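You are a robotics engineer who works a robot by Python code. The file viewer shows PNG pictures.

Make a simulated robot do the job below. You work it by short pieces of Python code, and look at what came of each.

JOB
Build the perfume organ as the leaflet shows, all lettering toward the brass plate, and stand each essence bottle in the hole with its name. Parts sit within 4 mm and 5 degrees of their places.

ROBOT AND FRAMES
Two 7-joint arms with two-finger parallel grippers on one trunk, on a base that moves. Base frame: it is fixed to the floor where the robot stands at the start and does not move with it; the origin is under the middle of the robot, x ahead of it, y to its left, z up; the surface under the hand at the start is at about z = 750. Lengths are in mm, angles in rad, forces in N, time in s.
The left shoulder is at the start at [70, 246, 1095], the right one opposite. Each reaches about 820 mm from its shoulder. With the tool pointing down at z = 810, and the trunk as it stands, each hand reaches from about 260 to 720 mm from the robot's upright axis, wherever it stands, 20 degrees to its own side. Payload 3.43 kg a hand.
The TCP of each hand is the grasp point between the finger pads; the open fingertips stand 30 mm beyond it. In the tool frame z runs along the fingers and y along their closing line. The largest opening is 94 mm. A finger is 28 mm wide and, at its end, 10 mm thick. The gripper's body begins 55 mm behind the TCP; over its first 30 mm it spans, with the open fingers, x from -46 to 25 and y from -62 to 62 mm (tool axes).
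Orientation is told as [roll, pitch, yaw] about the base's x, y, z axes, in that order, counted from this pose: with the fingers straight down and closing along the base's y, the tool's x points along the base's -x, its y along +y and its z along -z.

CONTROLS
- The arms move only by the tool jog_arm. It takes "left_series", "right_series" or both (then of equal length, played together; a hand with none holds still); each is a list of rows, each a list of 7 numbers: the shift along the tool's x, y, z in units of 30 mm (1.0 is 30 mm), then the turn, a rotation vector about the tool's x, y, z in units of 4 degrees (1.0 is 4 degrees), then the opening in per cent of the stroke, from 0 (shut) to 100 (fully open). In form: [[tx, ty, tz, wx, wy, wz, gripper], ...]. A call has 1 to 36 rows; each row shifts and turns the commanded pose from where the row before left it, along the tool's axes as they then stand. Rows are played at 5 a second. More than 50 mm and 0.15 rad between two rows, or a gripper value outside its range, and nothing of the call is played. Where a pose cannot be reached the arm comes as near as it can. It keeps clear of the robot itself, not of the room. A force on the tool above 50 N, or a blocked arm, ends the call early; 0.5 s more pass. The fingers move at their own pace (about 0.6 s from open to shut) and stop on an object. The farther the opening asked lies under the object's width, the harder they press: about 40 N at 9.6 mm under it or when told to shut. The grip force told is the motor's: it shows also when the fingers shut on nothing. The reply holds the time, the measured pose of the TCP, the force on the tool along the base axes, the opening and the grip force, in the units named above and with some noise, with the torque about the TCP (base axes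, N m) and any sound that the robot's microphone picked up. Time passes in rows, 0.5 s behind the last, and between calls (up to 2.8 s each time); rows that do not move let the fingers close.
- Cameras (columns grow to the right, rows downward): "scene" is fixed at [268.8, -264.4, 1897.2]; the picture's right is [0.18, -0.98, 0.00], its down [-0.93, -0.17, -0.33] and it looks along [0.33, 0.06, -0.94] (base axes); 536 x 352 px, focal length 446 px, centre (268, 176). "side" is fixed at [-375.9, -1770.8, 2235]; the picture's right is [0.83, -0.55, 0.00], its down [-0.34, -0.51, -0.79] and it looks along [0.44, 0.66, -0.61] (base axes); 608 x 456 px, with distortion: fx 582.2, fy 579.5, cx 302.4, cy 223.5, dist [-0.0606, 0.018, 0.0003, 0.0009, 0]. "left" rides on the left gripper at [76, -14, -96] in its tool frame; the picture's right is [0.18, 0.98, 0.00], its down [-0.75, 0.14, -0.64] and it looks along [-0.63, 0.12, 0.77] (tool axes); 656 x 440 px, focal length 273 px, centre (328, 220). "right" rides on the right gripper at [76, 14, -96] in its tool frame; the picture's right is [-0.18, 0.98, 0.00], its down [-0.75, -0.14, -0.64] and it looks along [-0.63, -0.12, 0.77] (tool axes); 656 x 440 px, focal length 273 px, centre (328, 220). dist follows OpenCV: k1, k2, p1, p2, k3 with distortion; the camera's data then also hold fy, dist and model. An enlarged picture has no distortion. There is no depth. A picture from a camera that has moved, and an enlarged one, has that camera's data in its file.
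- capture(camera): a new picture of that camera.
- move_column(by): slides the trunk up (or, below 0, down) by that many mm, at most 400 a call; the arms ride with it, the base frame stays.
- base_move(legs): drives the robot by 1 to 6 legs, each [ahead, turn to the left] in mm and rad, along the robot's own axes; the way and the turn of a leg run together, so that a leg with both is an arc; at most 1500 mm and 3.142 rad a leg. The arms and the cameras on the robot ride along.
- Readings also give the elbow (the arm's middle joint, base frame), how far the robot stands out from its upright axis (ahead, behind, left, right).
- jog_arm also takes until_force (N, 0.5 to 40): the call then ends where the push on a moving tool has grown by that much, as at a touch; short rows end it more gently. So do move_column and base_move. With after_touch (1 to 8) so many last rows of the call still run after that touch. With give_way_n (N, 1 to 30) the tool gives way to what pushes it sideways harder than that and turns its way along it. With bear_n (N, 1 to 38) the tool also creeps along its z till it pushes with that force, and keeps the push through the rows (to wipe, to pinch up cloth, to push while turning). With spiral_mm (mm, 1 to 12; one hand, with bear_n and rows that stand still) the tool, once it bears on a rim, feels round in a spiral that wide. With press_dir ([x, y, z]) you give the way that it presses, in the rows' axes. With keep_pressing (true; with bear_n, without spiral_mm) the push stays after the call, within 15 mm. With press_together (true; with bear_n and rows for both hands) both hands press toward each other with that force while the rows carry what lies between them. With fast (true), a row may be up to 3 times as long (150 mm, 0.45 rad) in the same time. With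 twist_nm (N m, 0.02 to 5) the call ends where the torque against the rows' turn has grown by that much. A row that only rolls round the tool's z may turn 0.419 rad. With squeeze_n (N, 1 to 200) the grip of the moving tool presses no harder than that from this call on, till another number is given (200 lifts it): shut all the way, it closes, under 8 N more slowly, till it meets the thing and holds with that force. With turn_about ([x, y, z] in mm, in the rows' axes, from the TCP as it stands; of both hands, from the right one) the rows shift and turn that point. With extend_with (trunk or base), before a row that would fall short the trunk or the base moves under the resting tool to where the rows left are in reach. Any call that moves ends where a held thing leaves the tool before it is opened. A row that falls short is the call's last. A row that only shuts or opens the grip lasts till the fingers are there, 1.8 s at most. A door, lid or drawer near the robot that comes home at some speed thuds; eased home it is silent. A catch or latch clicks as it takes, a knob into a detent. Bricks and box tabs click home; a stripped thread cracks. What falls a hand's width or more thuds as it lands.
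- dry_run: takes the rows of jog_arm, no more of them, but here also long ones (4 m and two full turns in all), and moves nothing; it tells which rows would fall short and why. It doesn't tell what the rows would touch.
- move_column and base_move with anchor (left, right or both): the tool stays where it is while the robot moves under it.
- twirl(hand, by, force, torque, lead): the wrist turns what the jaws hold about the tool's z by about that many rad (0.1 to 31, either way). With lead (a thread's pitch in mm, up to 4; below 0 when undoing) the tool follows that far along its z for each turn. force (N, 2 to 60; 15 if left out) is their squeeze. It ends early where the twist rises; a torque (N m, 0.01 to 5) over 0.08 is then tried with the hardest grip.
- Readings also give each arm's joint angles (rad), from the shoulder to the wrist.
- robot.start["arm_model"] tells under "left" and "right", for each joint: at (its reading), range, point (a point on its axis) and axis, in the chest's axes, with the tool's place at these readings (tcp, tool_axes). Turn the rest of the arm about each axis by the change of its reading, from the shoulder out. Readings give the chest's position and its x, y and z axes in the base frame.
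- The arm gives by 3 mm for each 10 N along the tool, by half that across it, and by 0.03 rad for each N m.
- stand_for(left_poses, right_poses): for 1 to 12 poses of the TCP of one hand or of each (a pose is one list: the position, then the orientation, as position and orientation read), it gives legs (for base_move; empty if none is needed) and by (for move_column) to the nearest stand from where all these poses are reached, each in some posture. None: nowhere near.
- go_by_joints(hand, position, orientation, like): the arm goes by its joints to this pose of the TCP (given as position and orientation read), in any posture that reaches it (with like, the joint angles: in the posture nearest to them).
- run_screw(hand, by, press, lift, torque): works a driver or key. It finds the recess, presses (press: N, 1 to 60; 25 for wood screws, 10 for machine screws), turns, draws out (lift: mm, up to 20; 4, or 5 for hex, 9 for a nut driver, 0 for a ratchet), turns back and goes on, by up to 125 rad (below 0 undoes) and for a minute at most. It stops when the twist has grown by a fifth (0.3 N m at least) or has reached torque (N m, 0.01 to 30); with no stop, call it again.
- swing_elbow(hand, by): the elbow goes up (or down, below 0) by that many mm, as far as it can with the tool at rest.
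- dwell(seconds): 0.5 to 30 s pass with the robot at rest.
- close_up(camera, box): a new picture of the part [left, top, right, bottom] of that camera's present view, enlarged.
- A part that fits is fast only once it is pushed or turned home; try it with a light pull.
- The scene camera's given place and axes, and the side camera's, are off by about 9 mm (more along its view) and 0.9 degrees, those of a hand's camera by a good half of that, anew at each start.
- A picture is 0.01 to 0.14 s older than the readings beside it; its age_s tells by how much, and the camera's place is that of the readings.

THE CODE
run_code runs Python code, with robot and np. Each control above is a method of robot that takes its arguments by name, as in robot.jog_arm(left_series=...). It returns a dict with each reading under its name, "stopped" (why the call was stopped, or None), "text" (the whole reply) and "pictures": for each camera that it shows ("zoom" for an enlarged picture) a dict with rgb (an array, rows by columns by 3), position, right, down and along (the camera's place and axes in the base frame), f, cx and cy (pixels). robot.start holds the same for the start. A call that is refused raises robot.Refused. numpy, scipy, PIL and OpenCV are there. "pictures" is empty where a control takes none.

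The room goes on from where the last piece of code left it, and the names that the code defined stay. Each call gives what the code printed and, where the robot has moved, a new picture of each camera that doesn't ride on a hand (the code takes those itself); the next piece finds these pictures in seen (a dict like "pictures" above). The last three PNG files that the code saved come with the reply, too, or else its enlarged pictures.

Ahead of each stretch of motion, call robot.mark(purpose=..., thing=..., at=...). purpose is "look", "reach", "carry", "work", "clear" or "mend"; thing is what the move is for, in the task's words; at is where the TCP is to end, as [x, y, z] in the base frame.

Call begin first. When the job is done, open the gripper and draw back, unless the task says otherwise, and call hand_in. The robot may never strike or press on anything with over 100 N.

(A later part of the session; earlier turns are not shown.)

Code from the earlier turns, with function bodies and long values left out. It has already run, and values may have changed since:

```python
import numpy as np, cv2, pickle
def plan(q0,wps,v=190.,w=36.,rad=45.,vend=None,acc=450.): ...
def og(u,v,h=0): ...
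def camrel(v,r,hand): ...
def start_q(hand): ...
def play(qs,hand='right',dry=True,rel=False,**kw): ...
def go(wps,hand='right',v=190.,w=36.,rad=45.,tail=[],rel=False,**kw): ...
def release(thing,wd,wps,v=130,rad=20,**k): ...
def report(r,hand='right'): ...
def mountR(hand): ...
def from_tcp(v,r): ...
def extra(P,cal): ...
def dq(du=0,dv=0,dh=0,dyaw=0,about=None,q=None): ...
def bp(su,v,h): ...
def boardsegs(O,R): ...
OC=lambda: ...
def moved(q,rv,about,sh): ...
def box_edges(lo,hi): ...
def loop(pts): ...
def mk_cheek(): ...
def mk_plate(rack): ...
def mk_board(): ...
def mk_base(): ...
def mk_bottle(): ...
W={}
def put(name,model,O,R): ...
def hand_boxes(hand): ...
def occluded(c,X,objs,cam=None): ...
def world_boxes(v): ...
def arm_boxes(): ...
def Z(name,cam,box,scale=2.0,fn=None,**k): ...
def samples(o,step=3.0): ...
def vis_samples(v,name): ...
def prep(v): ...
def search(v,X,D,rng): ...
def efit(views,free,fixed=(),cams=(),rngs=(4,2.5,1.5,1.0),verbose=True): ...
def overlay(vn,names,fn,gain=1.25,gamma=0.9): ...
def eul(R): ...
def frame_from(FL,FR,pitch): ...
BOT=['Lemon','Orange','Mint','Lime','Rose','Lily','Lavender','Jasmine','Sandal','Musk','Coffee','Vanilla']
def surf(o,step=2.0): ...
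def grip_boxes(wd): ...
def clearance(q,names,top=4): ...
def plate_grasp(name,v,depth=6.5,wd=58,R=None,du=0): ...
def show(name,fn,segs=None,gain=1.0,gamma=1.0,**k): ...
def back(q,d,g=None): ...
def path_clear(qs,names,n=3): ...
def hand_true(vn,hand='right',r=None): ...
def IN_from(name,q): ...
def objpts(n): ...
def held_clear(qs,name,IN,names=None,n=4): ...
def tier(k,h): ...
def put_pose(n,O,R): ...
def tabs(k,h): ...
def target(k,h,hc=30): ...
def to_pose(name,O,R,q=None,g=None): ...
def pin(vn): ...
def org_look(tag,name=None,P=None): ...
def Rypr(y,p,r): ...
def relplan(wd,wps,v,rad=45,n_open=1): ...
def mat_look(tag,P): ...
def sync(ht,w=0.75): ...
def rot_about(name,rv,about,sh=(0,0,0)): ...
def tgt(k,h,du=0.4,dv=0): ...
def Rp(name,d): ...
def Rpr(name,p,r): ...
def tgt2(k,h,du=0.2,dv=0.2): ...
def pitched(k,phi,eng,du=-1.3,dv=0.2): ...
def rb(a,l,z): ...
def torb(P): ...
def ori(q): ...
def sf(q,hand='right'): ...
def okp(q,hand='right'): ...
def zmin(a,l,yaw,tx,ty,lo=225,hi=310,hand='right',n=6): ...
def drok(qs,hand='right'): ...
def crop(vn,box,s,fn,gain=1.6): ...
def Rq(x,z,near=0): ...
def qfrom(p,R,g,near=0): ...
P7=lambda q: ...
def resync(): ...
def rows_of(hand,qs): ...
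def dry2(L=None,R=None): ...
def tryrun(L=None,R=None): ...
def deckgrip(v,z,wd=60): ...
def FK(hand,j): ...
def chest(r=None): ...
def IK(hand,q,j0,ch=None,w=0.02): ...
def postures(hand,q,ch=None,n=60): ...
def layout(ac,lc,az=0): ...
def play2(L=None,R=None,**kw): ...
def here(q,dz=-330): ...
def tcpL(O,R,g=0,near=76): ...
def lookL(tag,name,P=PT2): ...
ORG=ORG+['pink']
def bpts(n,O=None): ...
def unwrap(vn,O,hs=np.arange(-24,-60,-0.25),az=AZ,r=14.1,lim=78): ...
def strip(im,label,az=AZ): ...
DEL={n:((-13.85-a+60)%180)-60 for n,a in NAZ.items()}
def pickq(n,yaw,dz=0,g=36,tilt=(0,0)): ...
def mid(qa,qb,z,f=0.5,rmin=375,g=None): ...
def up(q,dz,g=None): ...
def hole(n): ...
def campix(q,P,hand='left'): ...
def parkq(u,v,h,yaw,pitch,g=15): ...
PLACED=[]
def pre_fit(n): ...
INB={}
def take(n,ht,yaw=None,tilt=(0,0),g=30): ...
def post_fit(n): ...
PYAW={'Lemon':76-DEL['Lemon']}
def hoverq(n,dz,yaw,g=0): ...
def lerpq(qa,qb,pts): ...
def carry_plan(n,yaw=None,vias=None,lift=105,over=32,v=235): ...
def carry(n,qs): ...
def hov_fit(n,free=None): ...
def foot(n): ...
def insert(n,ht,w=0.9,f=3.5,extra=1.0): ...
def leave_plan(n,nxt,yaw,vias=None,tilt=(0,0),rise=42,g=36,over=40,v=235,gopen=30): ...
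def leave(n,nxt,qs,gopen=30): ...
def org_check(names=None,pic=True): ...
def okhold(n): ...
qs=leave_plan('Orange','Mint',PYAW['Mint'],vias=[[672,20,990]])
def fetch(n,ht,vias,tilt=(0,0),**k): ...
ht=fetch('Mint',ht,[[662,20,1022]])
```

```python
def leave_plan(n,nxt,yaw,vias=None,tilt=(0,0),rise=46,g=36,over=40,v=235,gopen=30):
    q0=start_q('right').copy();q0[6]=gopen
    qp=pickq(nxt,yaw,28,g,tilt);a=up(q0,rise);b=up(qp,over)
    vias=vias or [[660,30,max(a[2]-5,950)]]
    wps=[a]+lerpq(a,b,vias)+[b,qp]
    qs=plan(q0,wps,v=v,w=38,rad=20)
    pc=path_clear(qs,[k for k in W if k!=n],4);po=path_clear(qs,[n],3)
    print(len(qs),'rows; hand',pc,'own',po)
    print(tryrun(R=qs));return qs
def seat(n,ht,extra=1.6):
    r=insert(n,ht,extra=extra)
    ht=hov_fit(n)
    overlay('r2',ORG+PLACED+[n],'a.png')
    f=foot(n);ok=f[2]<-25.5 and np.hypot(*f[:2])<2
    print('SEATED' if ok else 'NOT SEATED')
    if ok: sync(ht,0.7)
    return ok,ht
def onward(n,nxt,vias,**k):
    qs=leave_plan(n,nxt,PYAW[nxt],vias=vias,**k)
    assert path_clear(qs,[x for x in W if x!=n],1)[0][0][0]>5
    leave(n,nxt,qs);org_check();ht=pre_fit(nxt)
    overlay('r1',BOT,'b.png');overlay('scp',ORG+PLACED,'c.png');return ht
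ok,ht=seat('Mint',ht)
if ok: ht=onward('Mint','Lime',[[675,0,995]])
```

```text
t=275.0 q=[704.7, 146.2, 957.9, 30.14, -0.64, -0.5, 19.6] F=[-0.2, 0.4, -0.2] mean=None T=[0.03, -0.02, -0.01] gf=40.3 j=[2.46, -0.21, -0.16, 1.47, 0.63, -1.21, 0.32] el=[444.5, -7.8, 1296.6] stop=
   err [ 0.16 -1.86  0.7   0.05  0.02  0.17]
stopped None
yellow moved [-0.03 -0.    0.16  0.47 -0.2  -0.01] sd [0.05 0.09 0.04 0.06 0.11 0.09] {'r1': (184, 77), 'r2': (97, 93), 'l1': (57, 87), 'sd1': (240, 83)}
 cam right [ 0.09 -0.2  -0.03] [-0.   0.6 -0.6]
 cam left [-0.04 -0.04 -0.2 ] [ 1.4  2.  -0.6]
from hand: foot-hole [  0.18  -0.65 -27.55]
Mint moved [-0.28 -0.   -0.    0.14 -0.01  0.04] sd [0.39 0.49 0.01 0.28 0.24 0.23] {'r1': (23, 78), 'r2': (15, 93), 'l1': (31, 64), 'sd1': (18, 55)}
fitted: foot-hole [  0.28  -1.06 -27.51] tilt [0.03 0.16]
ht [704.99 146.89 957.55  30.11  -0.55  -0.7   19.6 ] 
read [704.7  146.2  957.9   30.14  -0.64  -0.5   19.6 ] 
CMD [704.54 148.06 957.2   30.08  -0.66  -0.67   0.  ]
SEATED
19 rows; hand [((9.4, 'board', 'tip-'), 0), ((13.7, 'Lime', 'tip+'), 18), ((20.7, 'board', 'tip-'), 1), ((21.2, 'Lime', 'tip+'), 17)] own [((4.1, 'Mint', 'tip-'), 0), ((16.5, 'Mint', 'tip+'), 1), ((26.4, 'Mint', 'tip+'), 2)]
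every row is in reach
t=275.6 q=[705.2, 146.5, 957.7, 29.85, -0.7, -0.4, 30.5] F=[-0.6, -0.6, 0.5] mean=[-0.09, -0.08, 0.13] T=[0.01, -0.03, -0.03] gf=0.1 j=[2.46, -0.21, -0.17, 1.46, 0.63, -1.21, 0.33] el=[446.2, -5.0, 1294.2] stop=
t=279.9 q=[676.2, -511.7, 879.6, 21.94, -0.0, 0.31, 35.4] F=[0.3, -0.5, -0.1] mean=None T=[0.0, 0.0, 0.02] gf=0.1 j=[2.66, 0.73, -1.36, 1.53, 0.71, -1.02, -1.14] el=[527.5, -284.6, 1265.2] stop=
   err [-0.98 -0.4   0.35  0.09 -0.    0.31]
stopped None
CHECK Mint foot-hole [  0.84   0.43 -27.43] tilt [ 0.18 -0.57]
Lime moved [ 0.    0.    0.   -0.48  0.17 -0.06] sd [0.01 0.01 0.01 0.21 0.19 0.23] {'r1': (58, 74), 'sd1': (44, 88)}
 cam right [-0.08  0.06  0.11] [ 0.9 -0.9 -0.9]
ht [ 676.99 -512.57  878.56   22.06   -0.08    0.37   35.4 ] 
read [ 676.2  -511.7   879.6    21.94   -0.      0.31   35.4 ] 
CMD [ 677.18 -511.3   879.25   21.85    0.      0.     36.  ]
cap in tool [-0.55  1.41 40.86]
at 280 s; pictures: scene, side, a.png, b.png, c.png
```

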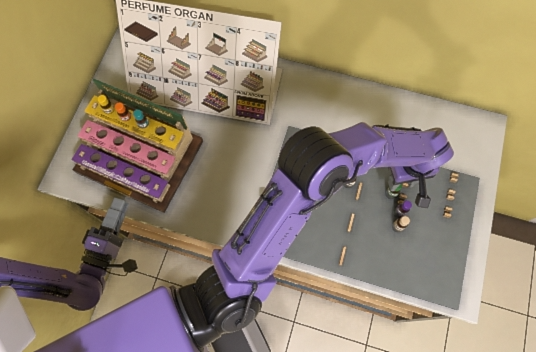

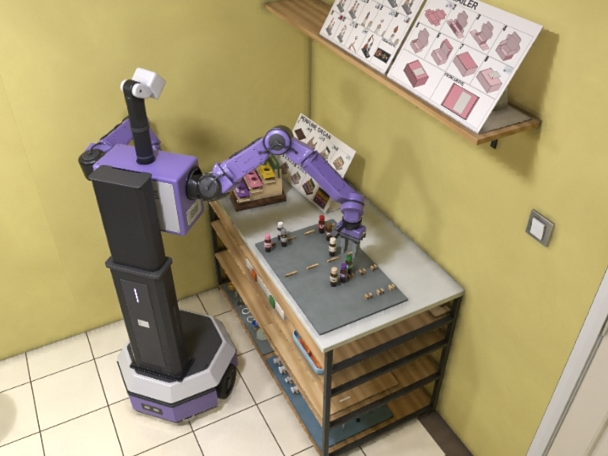

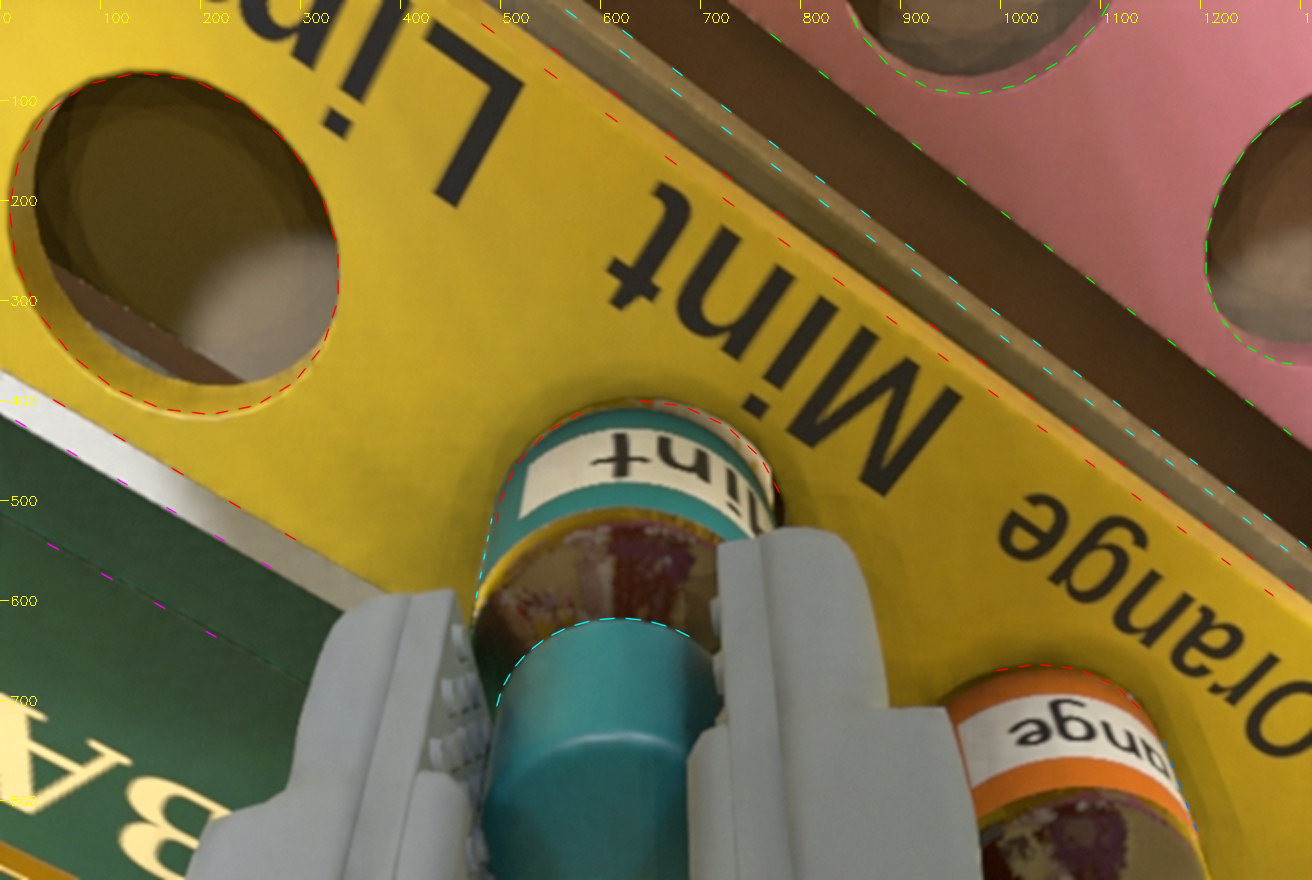

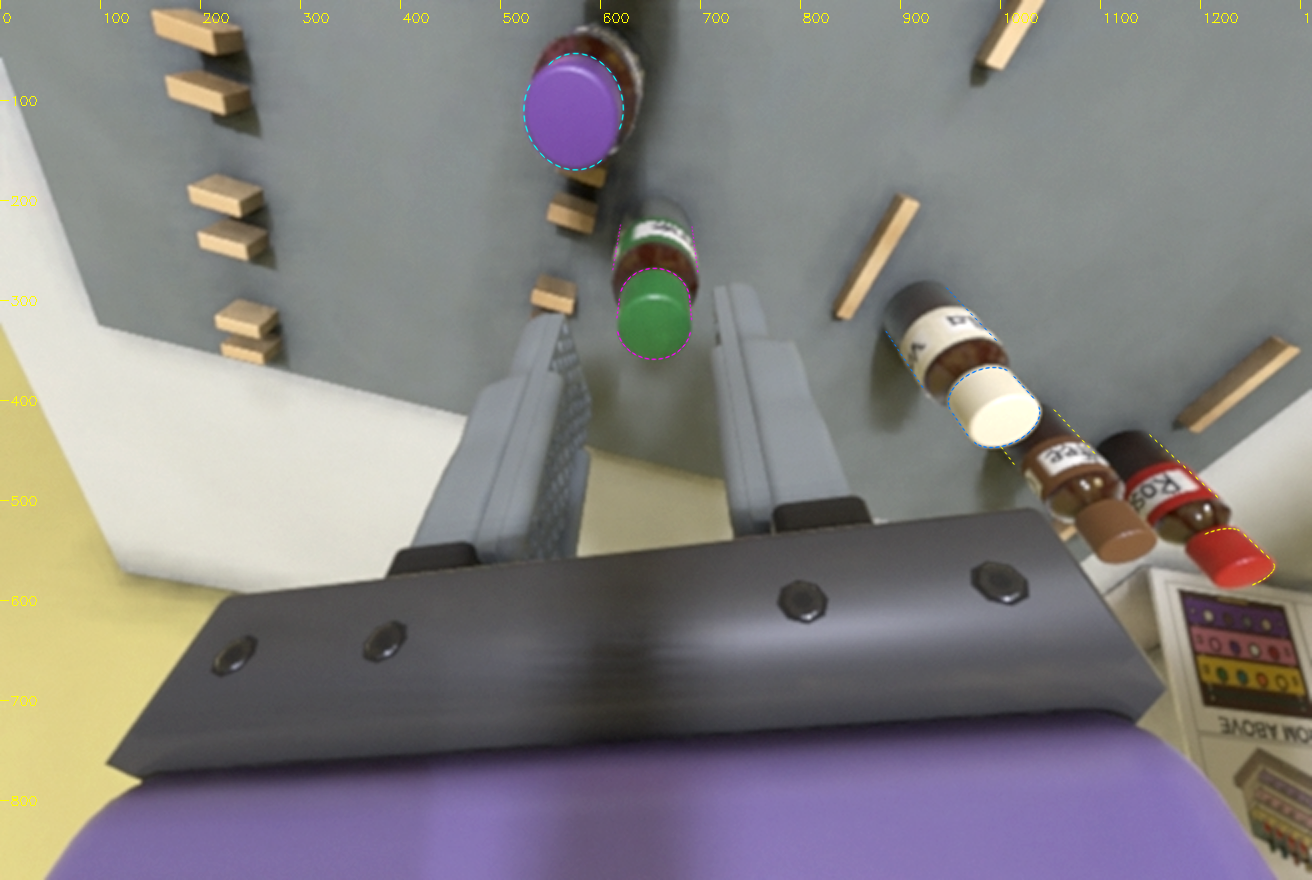

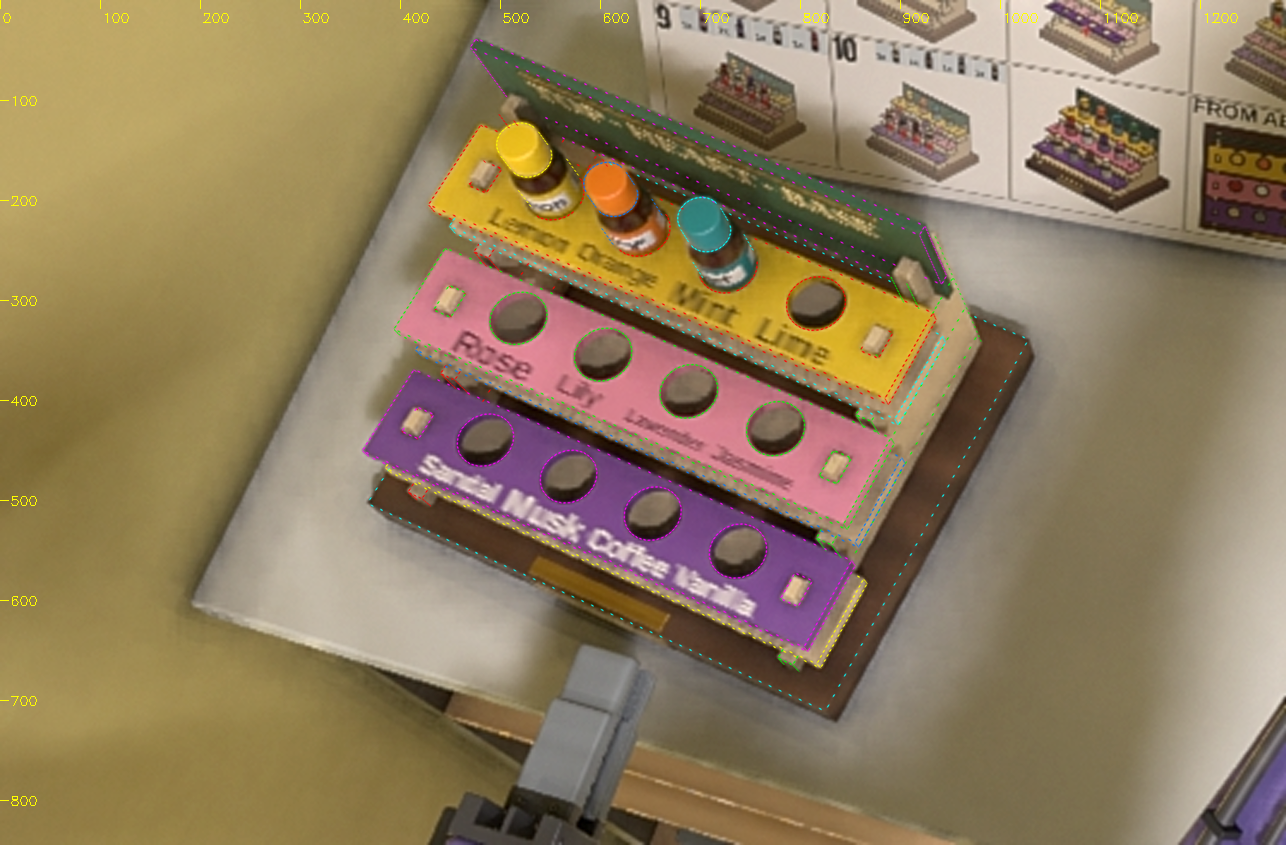

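```python
ht=fetch('Lime',ht,[[660,0,1022]])
```

```text
t=281.3 q=[677.4, -509.9, 853.9, 21.37, -0.01, -0.13, 30.4] F=[-0.2, 0.4, 0.2] mean=None T=[-0.02, -0.01, 0.03] gf=0.1 j=[2.62, 0.77, -1.33, 1.53, 0.74, -0.96, -1.18] el=[532.9, -289.5, 1255.4] stop=
   err [ 0.7   1.22  2.71 -0.48 -0.01 -0.13]
t=281.9 q=[677.3, -510.1, 854.0, 21.37, -0.01, -0.13, 19.5] F=[0.6, 0.0, 0.4] mean=[-0.05, -0.07, 0.47] T=[0.0, 0.0, 0.01] gf=40.0 j=[2.62, 0.77, -1.33, 1.53, 0.74, -0.96, -1.18] el=[533.9, -287.4, 1250.4] stop=
Lime moved [ 0.1   0.18 -0.    0.26 -0.02 -0.  ] sd [0.42 0.52 0.01 0.29 0.34 0.19] {'r1': (36, 80), 'sd1': (28, 75)}
 cam right [0.08 0.07 0.09] [-0.4 -1.2 -0.7]
ht [ 676.79 -511.    853.26   21.46    0.07   -0.05   19.5 ] 
read [ 677.3  -510.1   854.     21.37   -0.01   -0.13   19.5 ] 
CMD [ 676.7  -511.12  851.19   21.85    0.      0.      0.  ]
cap in tool [-0.09 -0.2  15.56] axis in tool (deg) [0.21 0.11] world tilt [ 0.18 -0.1 ]
18 rows; hand [((31.9, 'Mint', 'tip+'), 14), ((39.8, 'board', 'tip-'), 13), ((53.7, 'board', 'tip-'), 12)] 
held [(9.9, 'yellow', 13), (19.8, 'CR', 13), (21.9, 'board', 13), (22.0, 'Mint', 13), (36.1, 'S3', 13), (36.8, 'Vanilla', 0)]
every row is in reach
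t=286.1 q=[692.0, 101.9, 998.0, 44.58, -0.12, -0.36, 19.5] F=[-0.5, -0.2, -0.4] mean=None T=[0.0, -0.02, -0.02] gf=40.4 j=[2.63, -0.2, -0.21, 1.62, 0.65, -1.24, -0.01] el=[416.7, -34.0, 1327.3] stop=
   err [-2.18  2.21  0.15 -0.12 -0.19 -0.13]
stopped None
yellow moved [-0.02 -0.    0.07 -0.01  0.03 -0.  ] sd [0.05 0.09 0.04 0.06 0.09 0.09] {'r1': (161, 69), 'r2': (113, 86), 'l1': (58, 79), 'sd1': (216, 80)}
 cam left [-0.04 -0.12 -0.22] [ 1.3  2.1 -0.7]
 cam right [ 0.06 -0.03 -0.  ] [ 1.6  0.1 -0.6]
from hand: foot-hole [-0.84  2.    9.62]
Lime moved [-0.11  0.19 -0.    0.23  0.2   0.18] sd [0.22 0.36 0.01 0.22 0.2  0.18] {'r1': (31, 74), 'r2': (26, 92), 'l1': (41, 65), 'sd1': (46, 71)}
fitted: foot-hole [-0.89  2.01  9.8 ] tilt [-0.11  0.29]
ht [693.66 102.06 997.49  44.57  -0.07  -0.4   19.5 ] 
read [692.   101.9  998.    44.58  -0.12  -0.36  19.5 ] 
CMD [694.18  99.69 997.85  44.69   0.07  -0.23   0.  ]
at 286 s; pictures: scene, side, a.png, b.png
```

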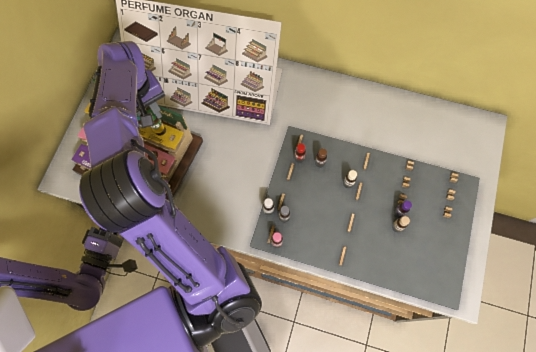

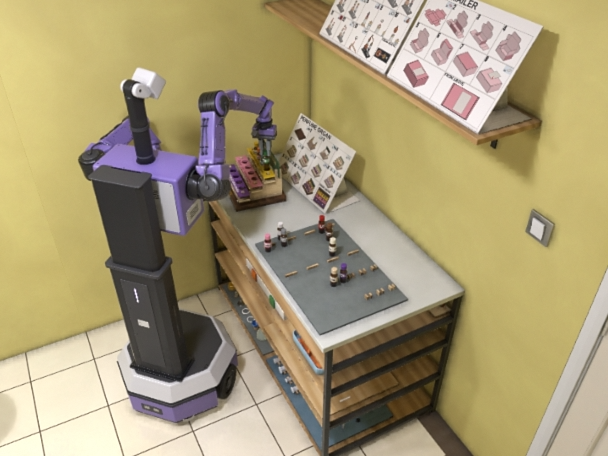

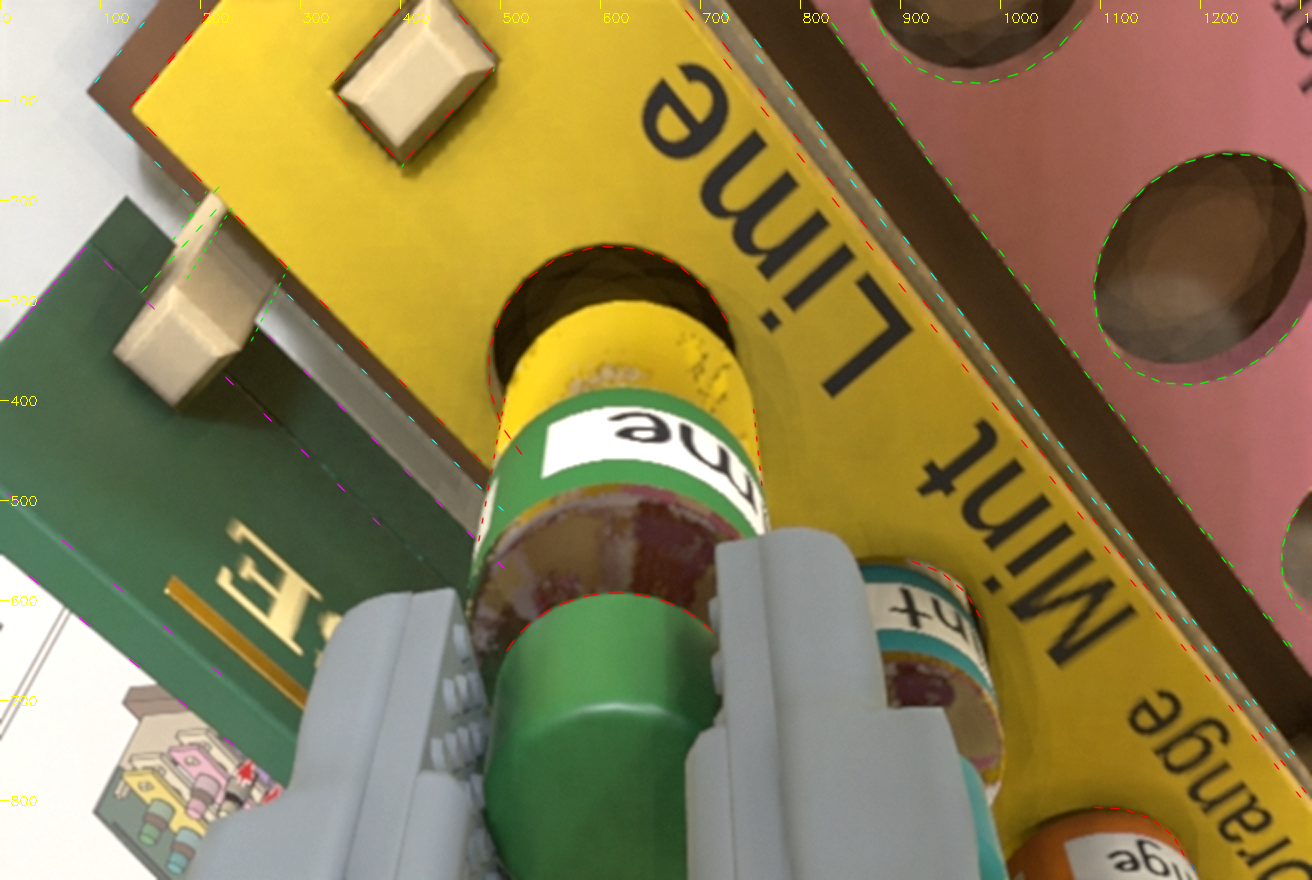

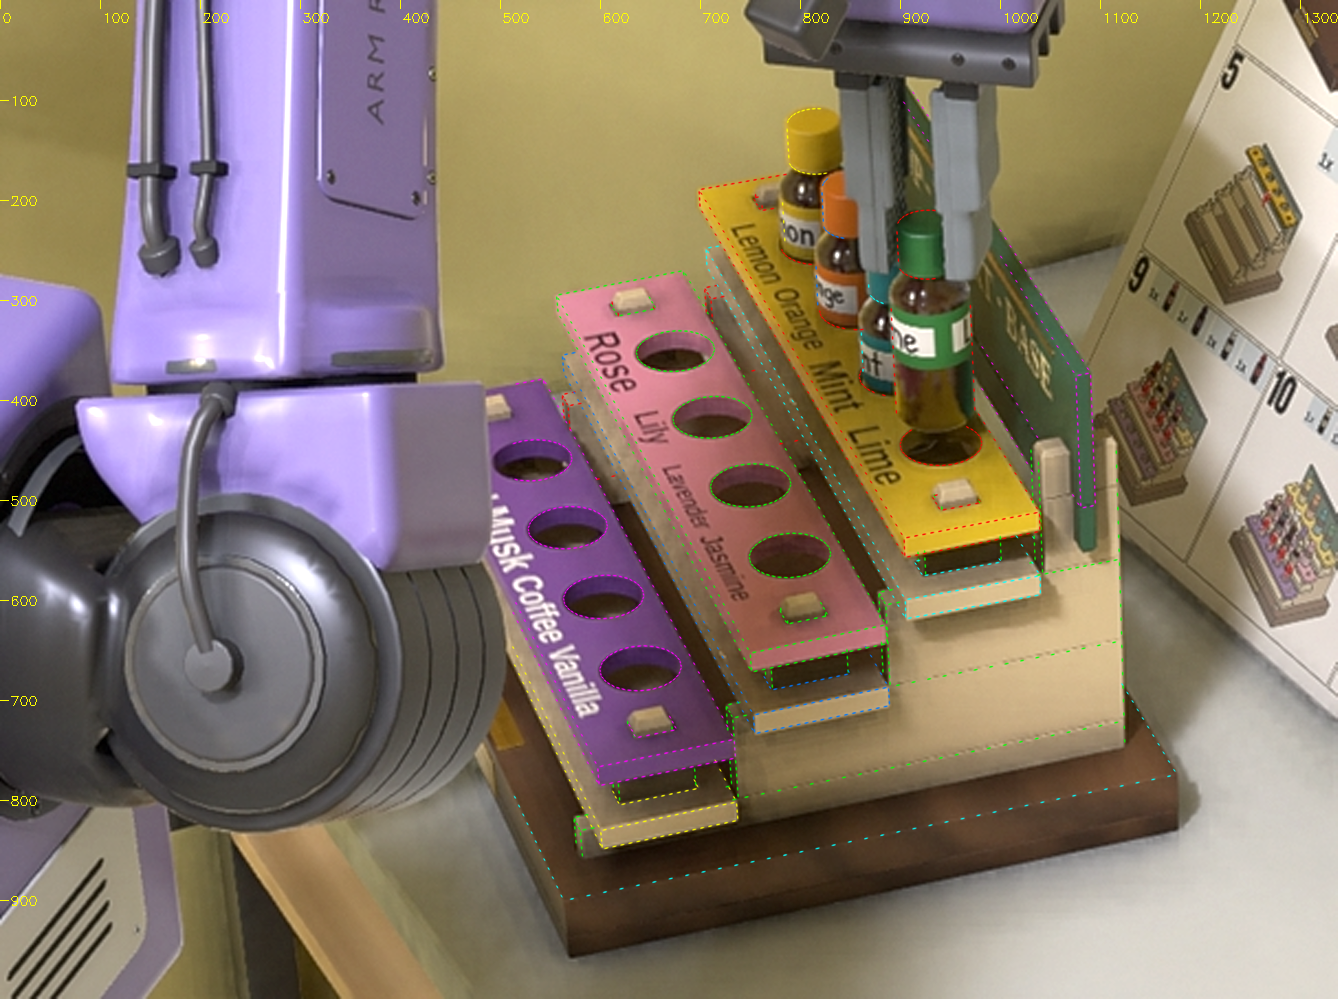

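```python
PYAW['Rose']=62-DEL['Rose']
ok,ht=seat('Lime',ht)
if ok: ht=onward('Lime','Rose',[[690,0,995]])
```

```text
t=288.8 q=[693.4, 98.8, 960.9, 44.58, -0.04, -0.28, 19.5] F=[-1.8, 0.0, 0.6] mean=None T=[0.03, 0.01, 0.02] gf=39.7 j=[2.57, -0.2, -0.2, 1.66, 0.63, -1.12, -0.06] el=[431.1, -26.2, 1320.1] stop=stopped in row 9 (right hand): the force on the tool changed by as much as was asked; the commanded pose now lies on the row's line, as far along as t
   err [0. 0. 0. 0. 0. 0.]
stopped stopped in row 9 (right hand): the force on the tool changed by as much as was asked; the commanded pose now lies on the row's line, as far along as the tool got
yellow moved [ 0.04  0.   -0.04 -0.18 -0.01  0.01] sd [0.05 0.09 0.05 0.07 0.09 0.09] {'r1': (143, 64), 'r2': (96, 73), 'l1': (52, 80), 'sd1': (196, 81)}
 cam left [-0.04 -0.04 -0.21] [ 1.3  2.1 -0.6]
 cam right [ 0.06 -0.18 -0.04] [-0.3  0.4 -1. ]
from hand: foot-hole [ -0.09  -0.58 -27.51]
Lime moved [ 0.1  -0.02 -0.    0.02  0.04  0.01] sd [0.33 0.51 0.01 0.25 0.21 0.2 ] {'r1': (21, 71), 'r2': (15, 100), 'l1': (38, 60), 'sd1': (24, 62)}
fitted: foot-hole [ -0.16  -0.41 -27.5 ] tilt [-0.11  0.11]
ht [693.47  99.26 960.13  44.54   0.02  -0.46  19.5 ] 
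read [693.4   98.8  960.9   44.58  -0.04  -0.28  19.5 ] 
CMD [693.4   98.8  960.9   44.58  -0.04  -0.28  19.5 ]
SEATED
13 rows; hand [((7.9, 'board', 'tip-'), 0), ((13.7, 'Rose', 'tip+'), 12), ((20.1, 'board', 'tip-'), 1), ((20.6, 'Rose', 'tip+'), 11)] own [((4.3, 'Lime', 'tip+'), 0), ((16.8, 'Lime', 'tip+'), 1), ((28.0, 'Lime', 'tip+'), 2)]
every row is in reach
t=289.6 q=[693.2, 98.7, 962.3, 44.58, -0.04, -0.28, 30.0] F=[-0.5, -0.5, -0.7] mean=[0.05, 0.14, -0.02] T=[0.0, -0.01, -0.03] gf=0.0 j=[2.57, -0.2, -0.2, 1.66, 0.63, -1.12, -0.07] el=[430.2, -23.1, 1316.9] stop=
t=292.8 q=[735.5, -254.7, 877.6, -14.72, -0.03, 0.13, 36.2] F=[0.1, 0.2, 0.9] mean=None T=[-0.02, 0.05, -0.03] gf=0.1 j=[2.52, 0.3, -0.83, 1.85, 0.64, -0.83, -0.02] el=[519.9, -152.2, 1302.2] stop=
   err [-1.32 -0.14 -1.7   0.43 -0.03  0.13]
stopped None
CHECK Lime foot-hole [  1.11  -0.43 -27.32] tilt [-0.52 -0.12]
Rose moved [ 0.   -0.    0.   -0.12 -0.05  0.03] sd [0.01 0.01 0.01 0.21 0.26 0.23] {'r1': (59, 77), 'sd1': (40, 82)}
 cam right [ 0.07 -0.04 -0.07] [ 0.6 -0.4 -0.8]
ht [ 736.12 -255.06  876.85  -14.8     0.05    0.08   36.2 ] 
read [ 735.5  -254.7   877.6   -14.72   -0.03    0.13   36.2 ] 
CMD [ 736.82 -254.56  879.3   -15.15    0.      0.     36.  ]
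cap in tool [-0.5   0.56 39.02]
at 293 s; pictures: scene, side, a.png, b.png, c.png
```

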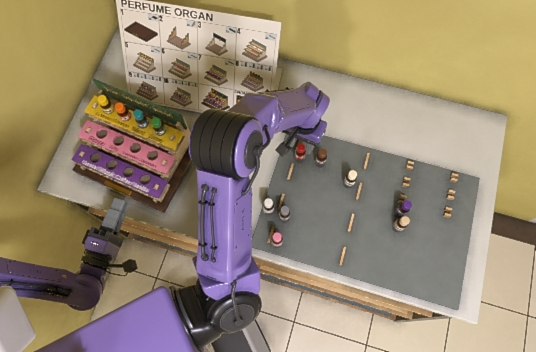

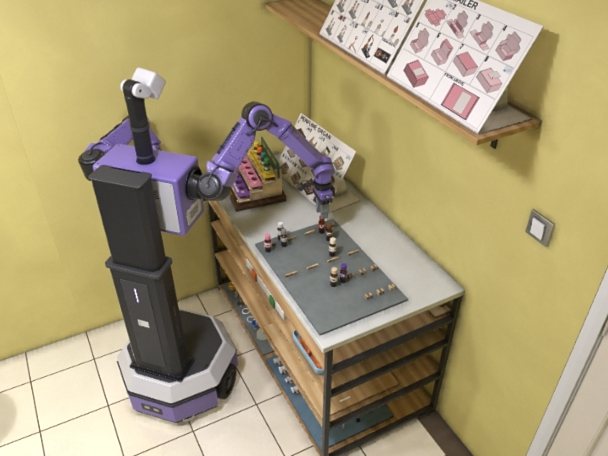

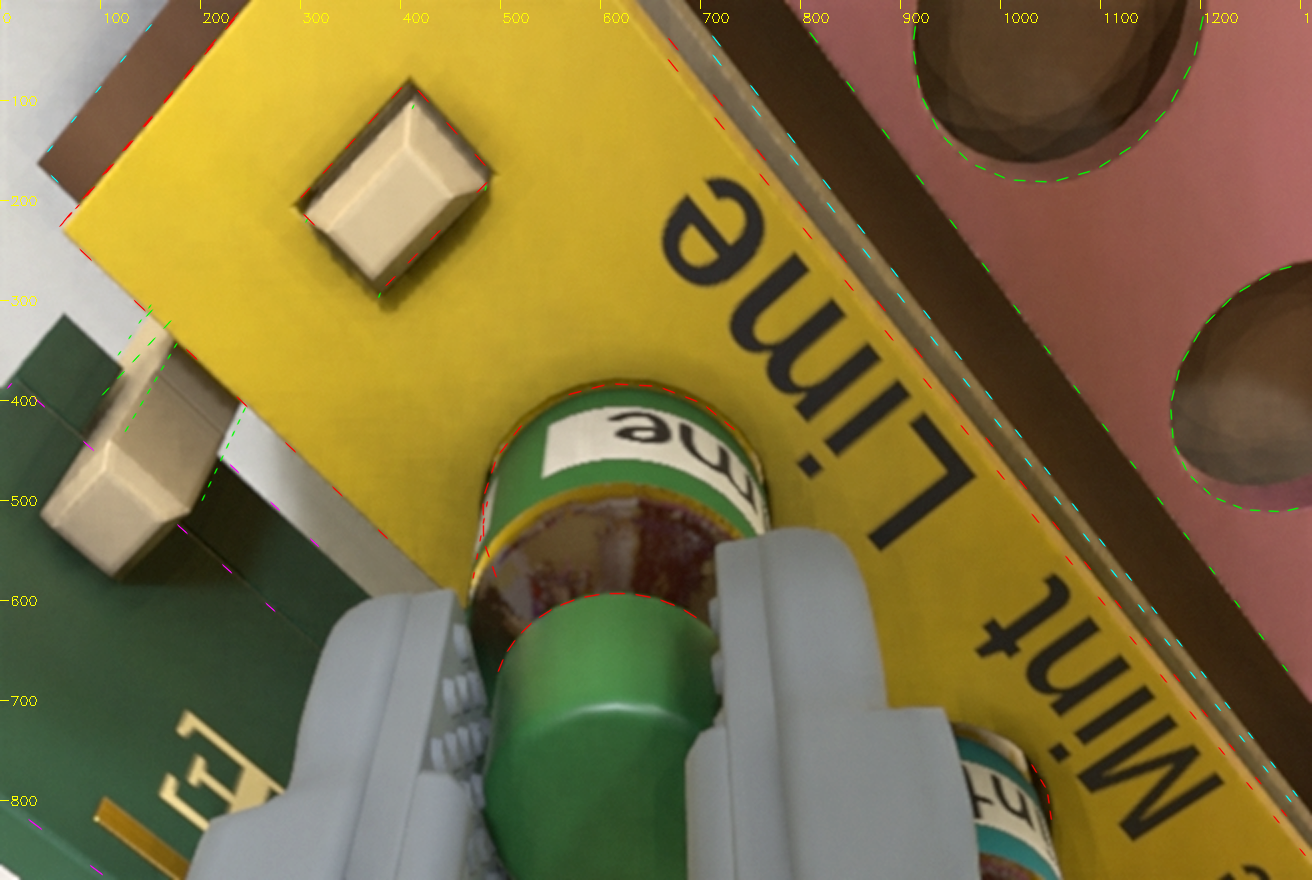

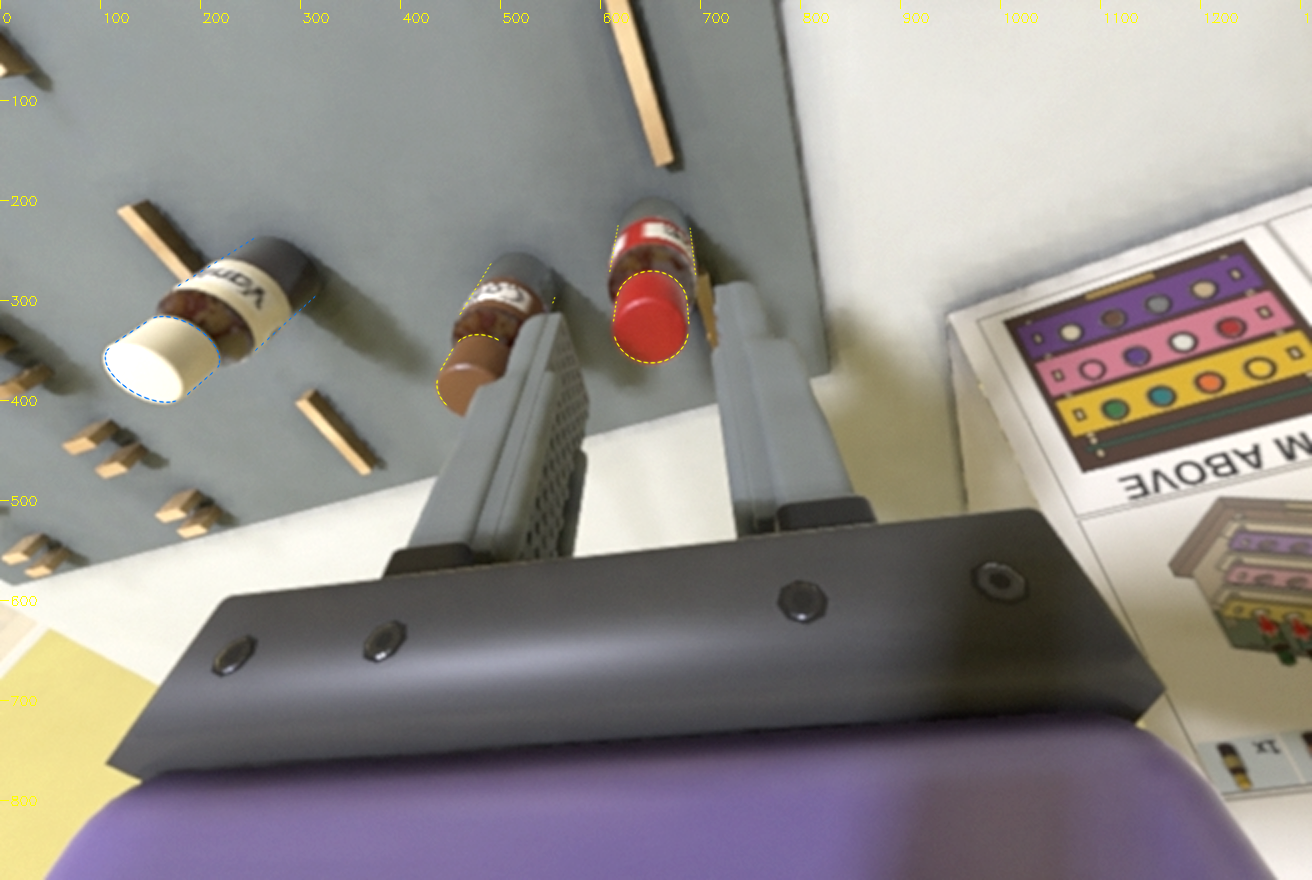

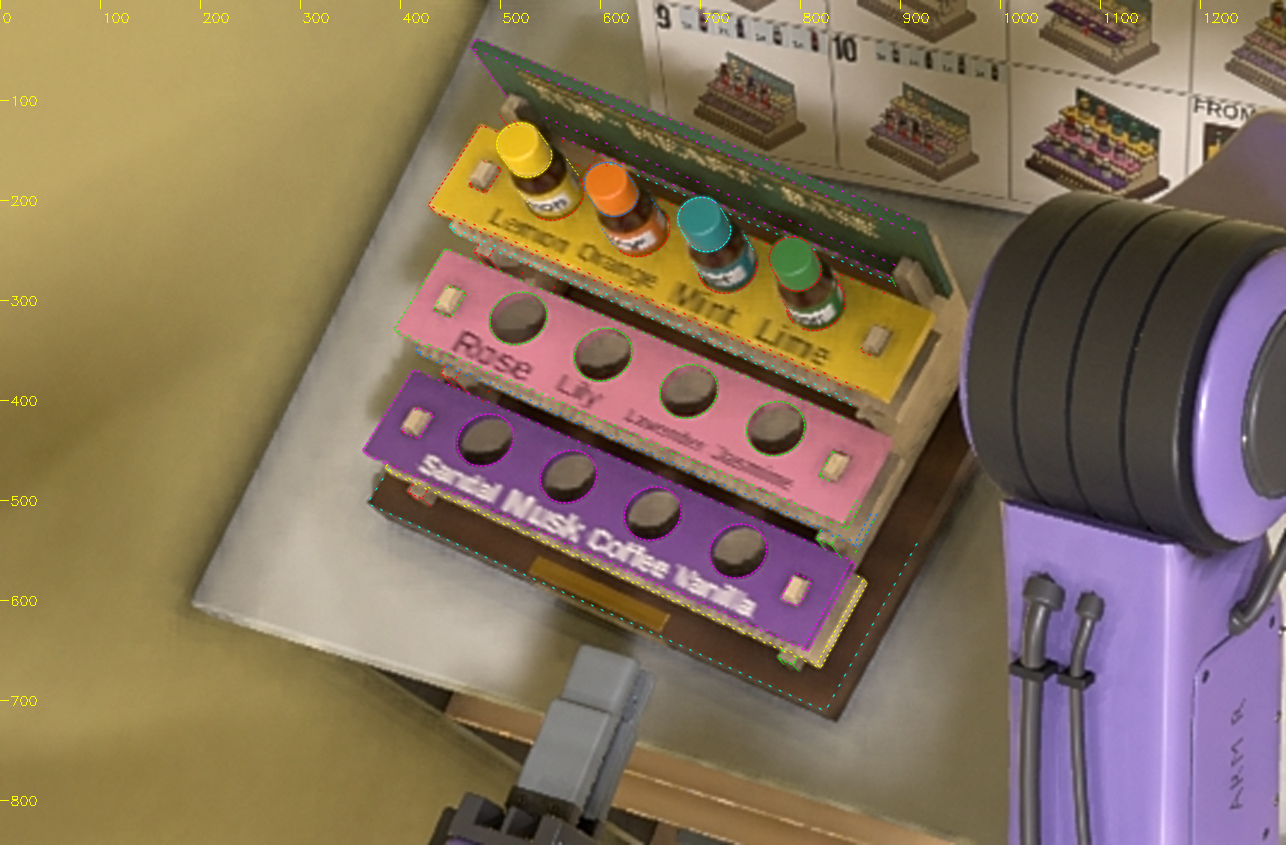

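```python
ht=fetch('Rose',ht,[[*og(78,-135,0)[:2],990]])
```

```text
t=293.9 q=[736.2, -254.6, 851.6, -15.18, 0.01, -0.18, 29.8] F=[-0.1, 0.1, -0.8] mean=None T=[0.0, -0.03, 0.03] gf=0.1 j=[2.48, 0.34, -0.8, 1.84, 0.64, -0.76, -0.05] el=[532.3, -153.4, 1294.4] stop=
   err [-0.5   0.01  0.27 -0.03  0.01 -0.18]
t=294.4 q=[736.3, -254.7, 851.7, -15.18, -0.05, -0.17, 19.0] F=[0.0, -1.1, 1.4] mean=[0.03, -0.25, 0.56] T=[-0.03, 0.06, 0.0] gf=39.3 j=[2.48, 0.34, -0.8, 1.84, 0.64, -0.76, -0.05] el=[532.6, -154.1, 1290.5] stop=
Rose moved [ 0.17 -0.27  0.   -0.21 -0.5  -0.02] sd [0.53 0.51 0.01 0.44 0.51 0.2 ] {'r1': (32, 75), 'sd1': (18, 83)}
 cam right [ 0.12 -0.03 -0.03] [ 0.5 -1.  -1. ]
ht [ 736.85 -255.56  850.68  -15.21    0.07   -0.19   19.  ] 
read [ 736.3  -254.7   851.7   -15.18   -0.05   -0.17   19.  ] 
CMD [ 736.7  -254.61  851.33  -15.15    0.      0.      0.  ]
cap in tool [ 0.5   0.31 12.86] axis in tool (deg) [-0.05  0.12] world tilt [-0.27 -0.17]
17 rows; hand [((33.1, 'Lemon', 'fin-'), 13), ((36.8, 'Lemon', 'tip-'), 12), ((40.3, 'Orange', 'tip-'), 10)] 
held [(9.9, 'pink', 12), (12.6, 'yellow', 12), (13.9, 'S3', 12), (19.7, 'CL', 12), (30.8, 'Lemon', 12), (32.3, 'CR', 6)]
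every row is in reach
t=298.4 q=[677.4, 261.1, 962.2, 61.82, -0.0, -0.13, 19.0] F=[-0.2, 0.1, -0.1] mean=None T=[0.0, -0.01, -0.01] gf=40.2 j=[2.27, -0.21, 0.07, 1.08, 0.48, -1.39, 0.16] el=[462.2, 19.1, 1256.0] stop=
   err [ 3.06  0.74  1.79 -0.13  0.09 -0.05]
stopped None
pink moved [-0.03  0.02  0.09 -0.33  0.06 -0.02] sd [0.04 0.09 0.04 0.06 0.12 0.07] {'r1': (102, 61), 'r2': (73, 90), 'l1': (228, 63), 'sd1': (342, 87)}
 cam left [-0.09 -0.09 -0.23] [ 1.4  2.1 -0.8]
 cam right [-0.13 -0.05 -0.09] [-0.3  0.6 -0.2]
from hand: foot-hole [ 3.19  1.6  11.55]
Rose moved [-0.2  -0.04  0.    0.02 -0.12 -0.1 ] sd [0.32 0.46 0.01 0.24 0.24 0.24] {'r1': (36, 75), 'r2': (27, 96), 'l1': (10, 60), 'sd1': (43, 72)}
fitted: foot-hole [ 3.59  1.69 11.45] tilt [-0.3  -0.03]
ht [677.26 261.38 961.89  61.74  -0.13  -0.18  19.  ] 
read [677.4  261.1  962.2   61.82  -0.    -0.13  19.  ] 
CMD [674.34 260.36 960.41  61.95  -0.1   -0.08   0.  ]
at 298 s; pictures: scene, side, a.png, b.png
```

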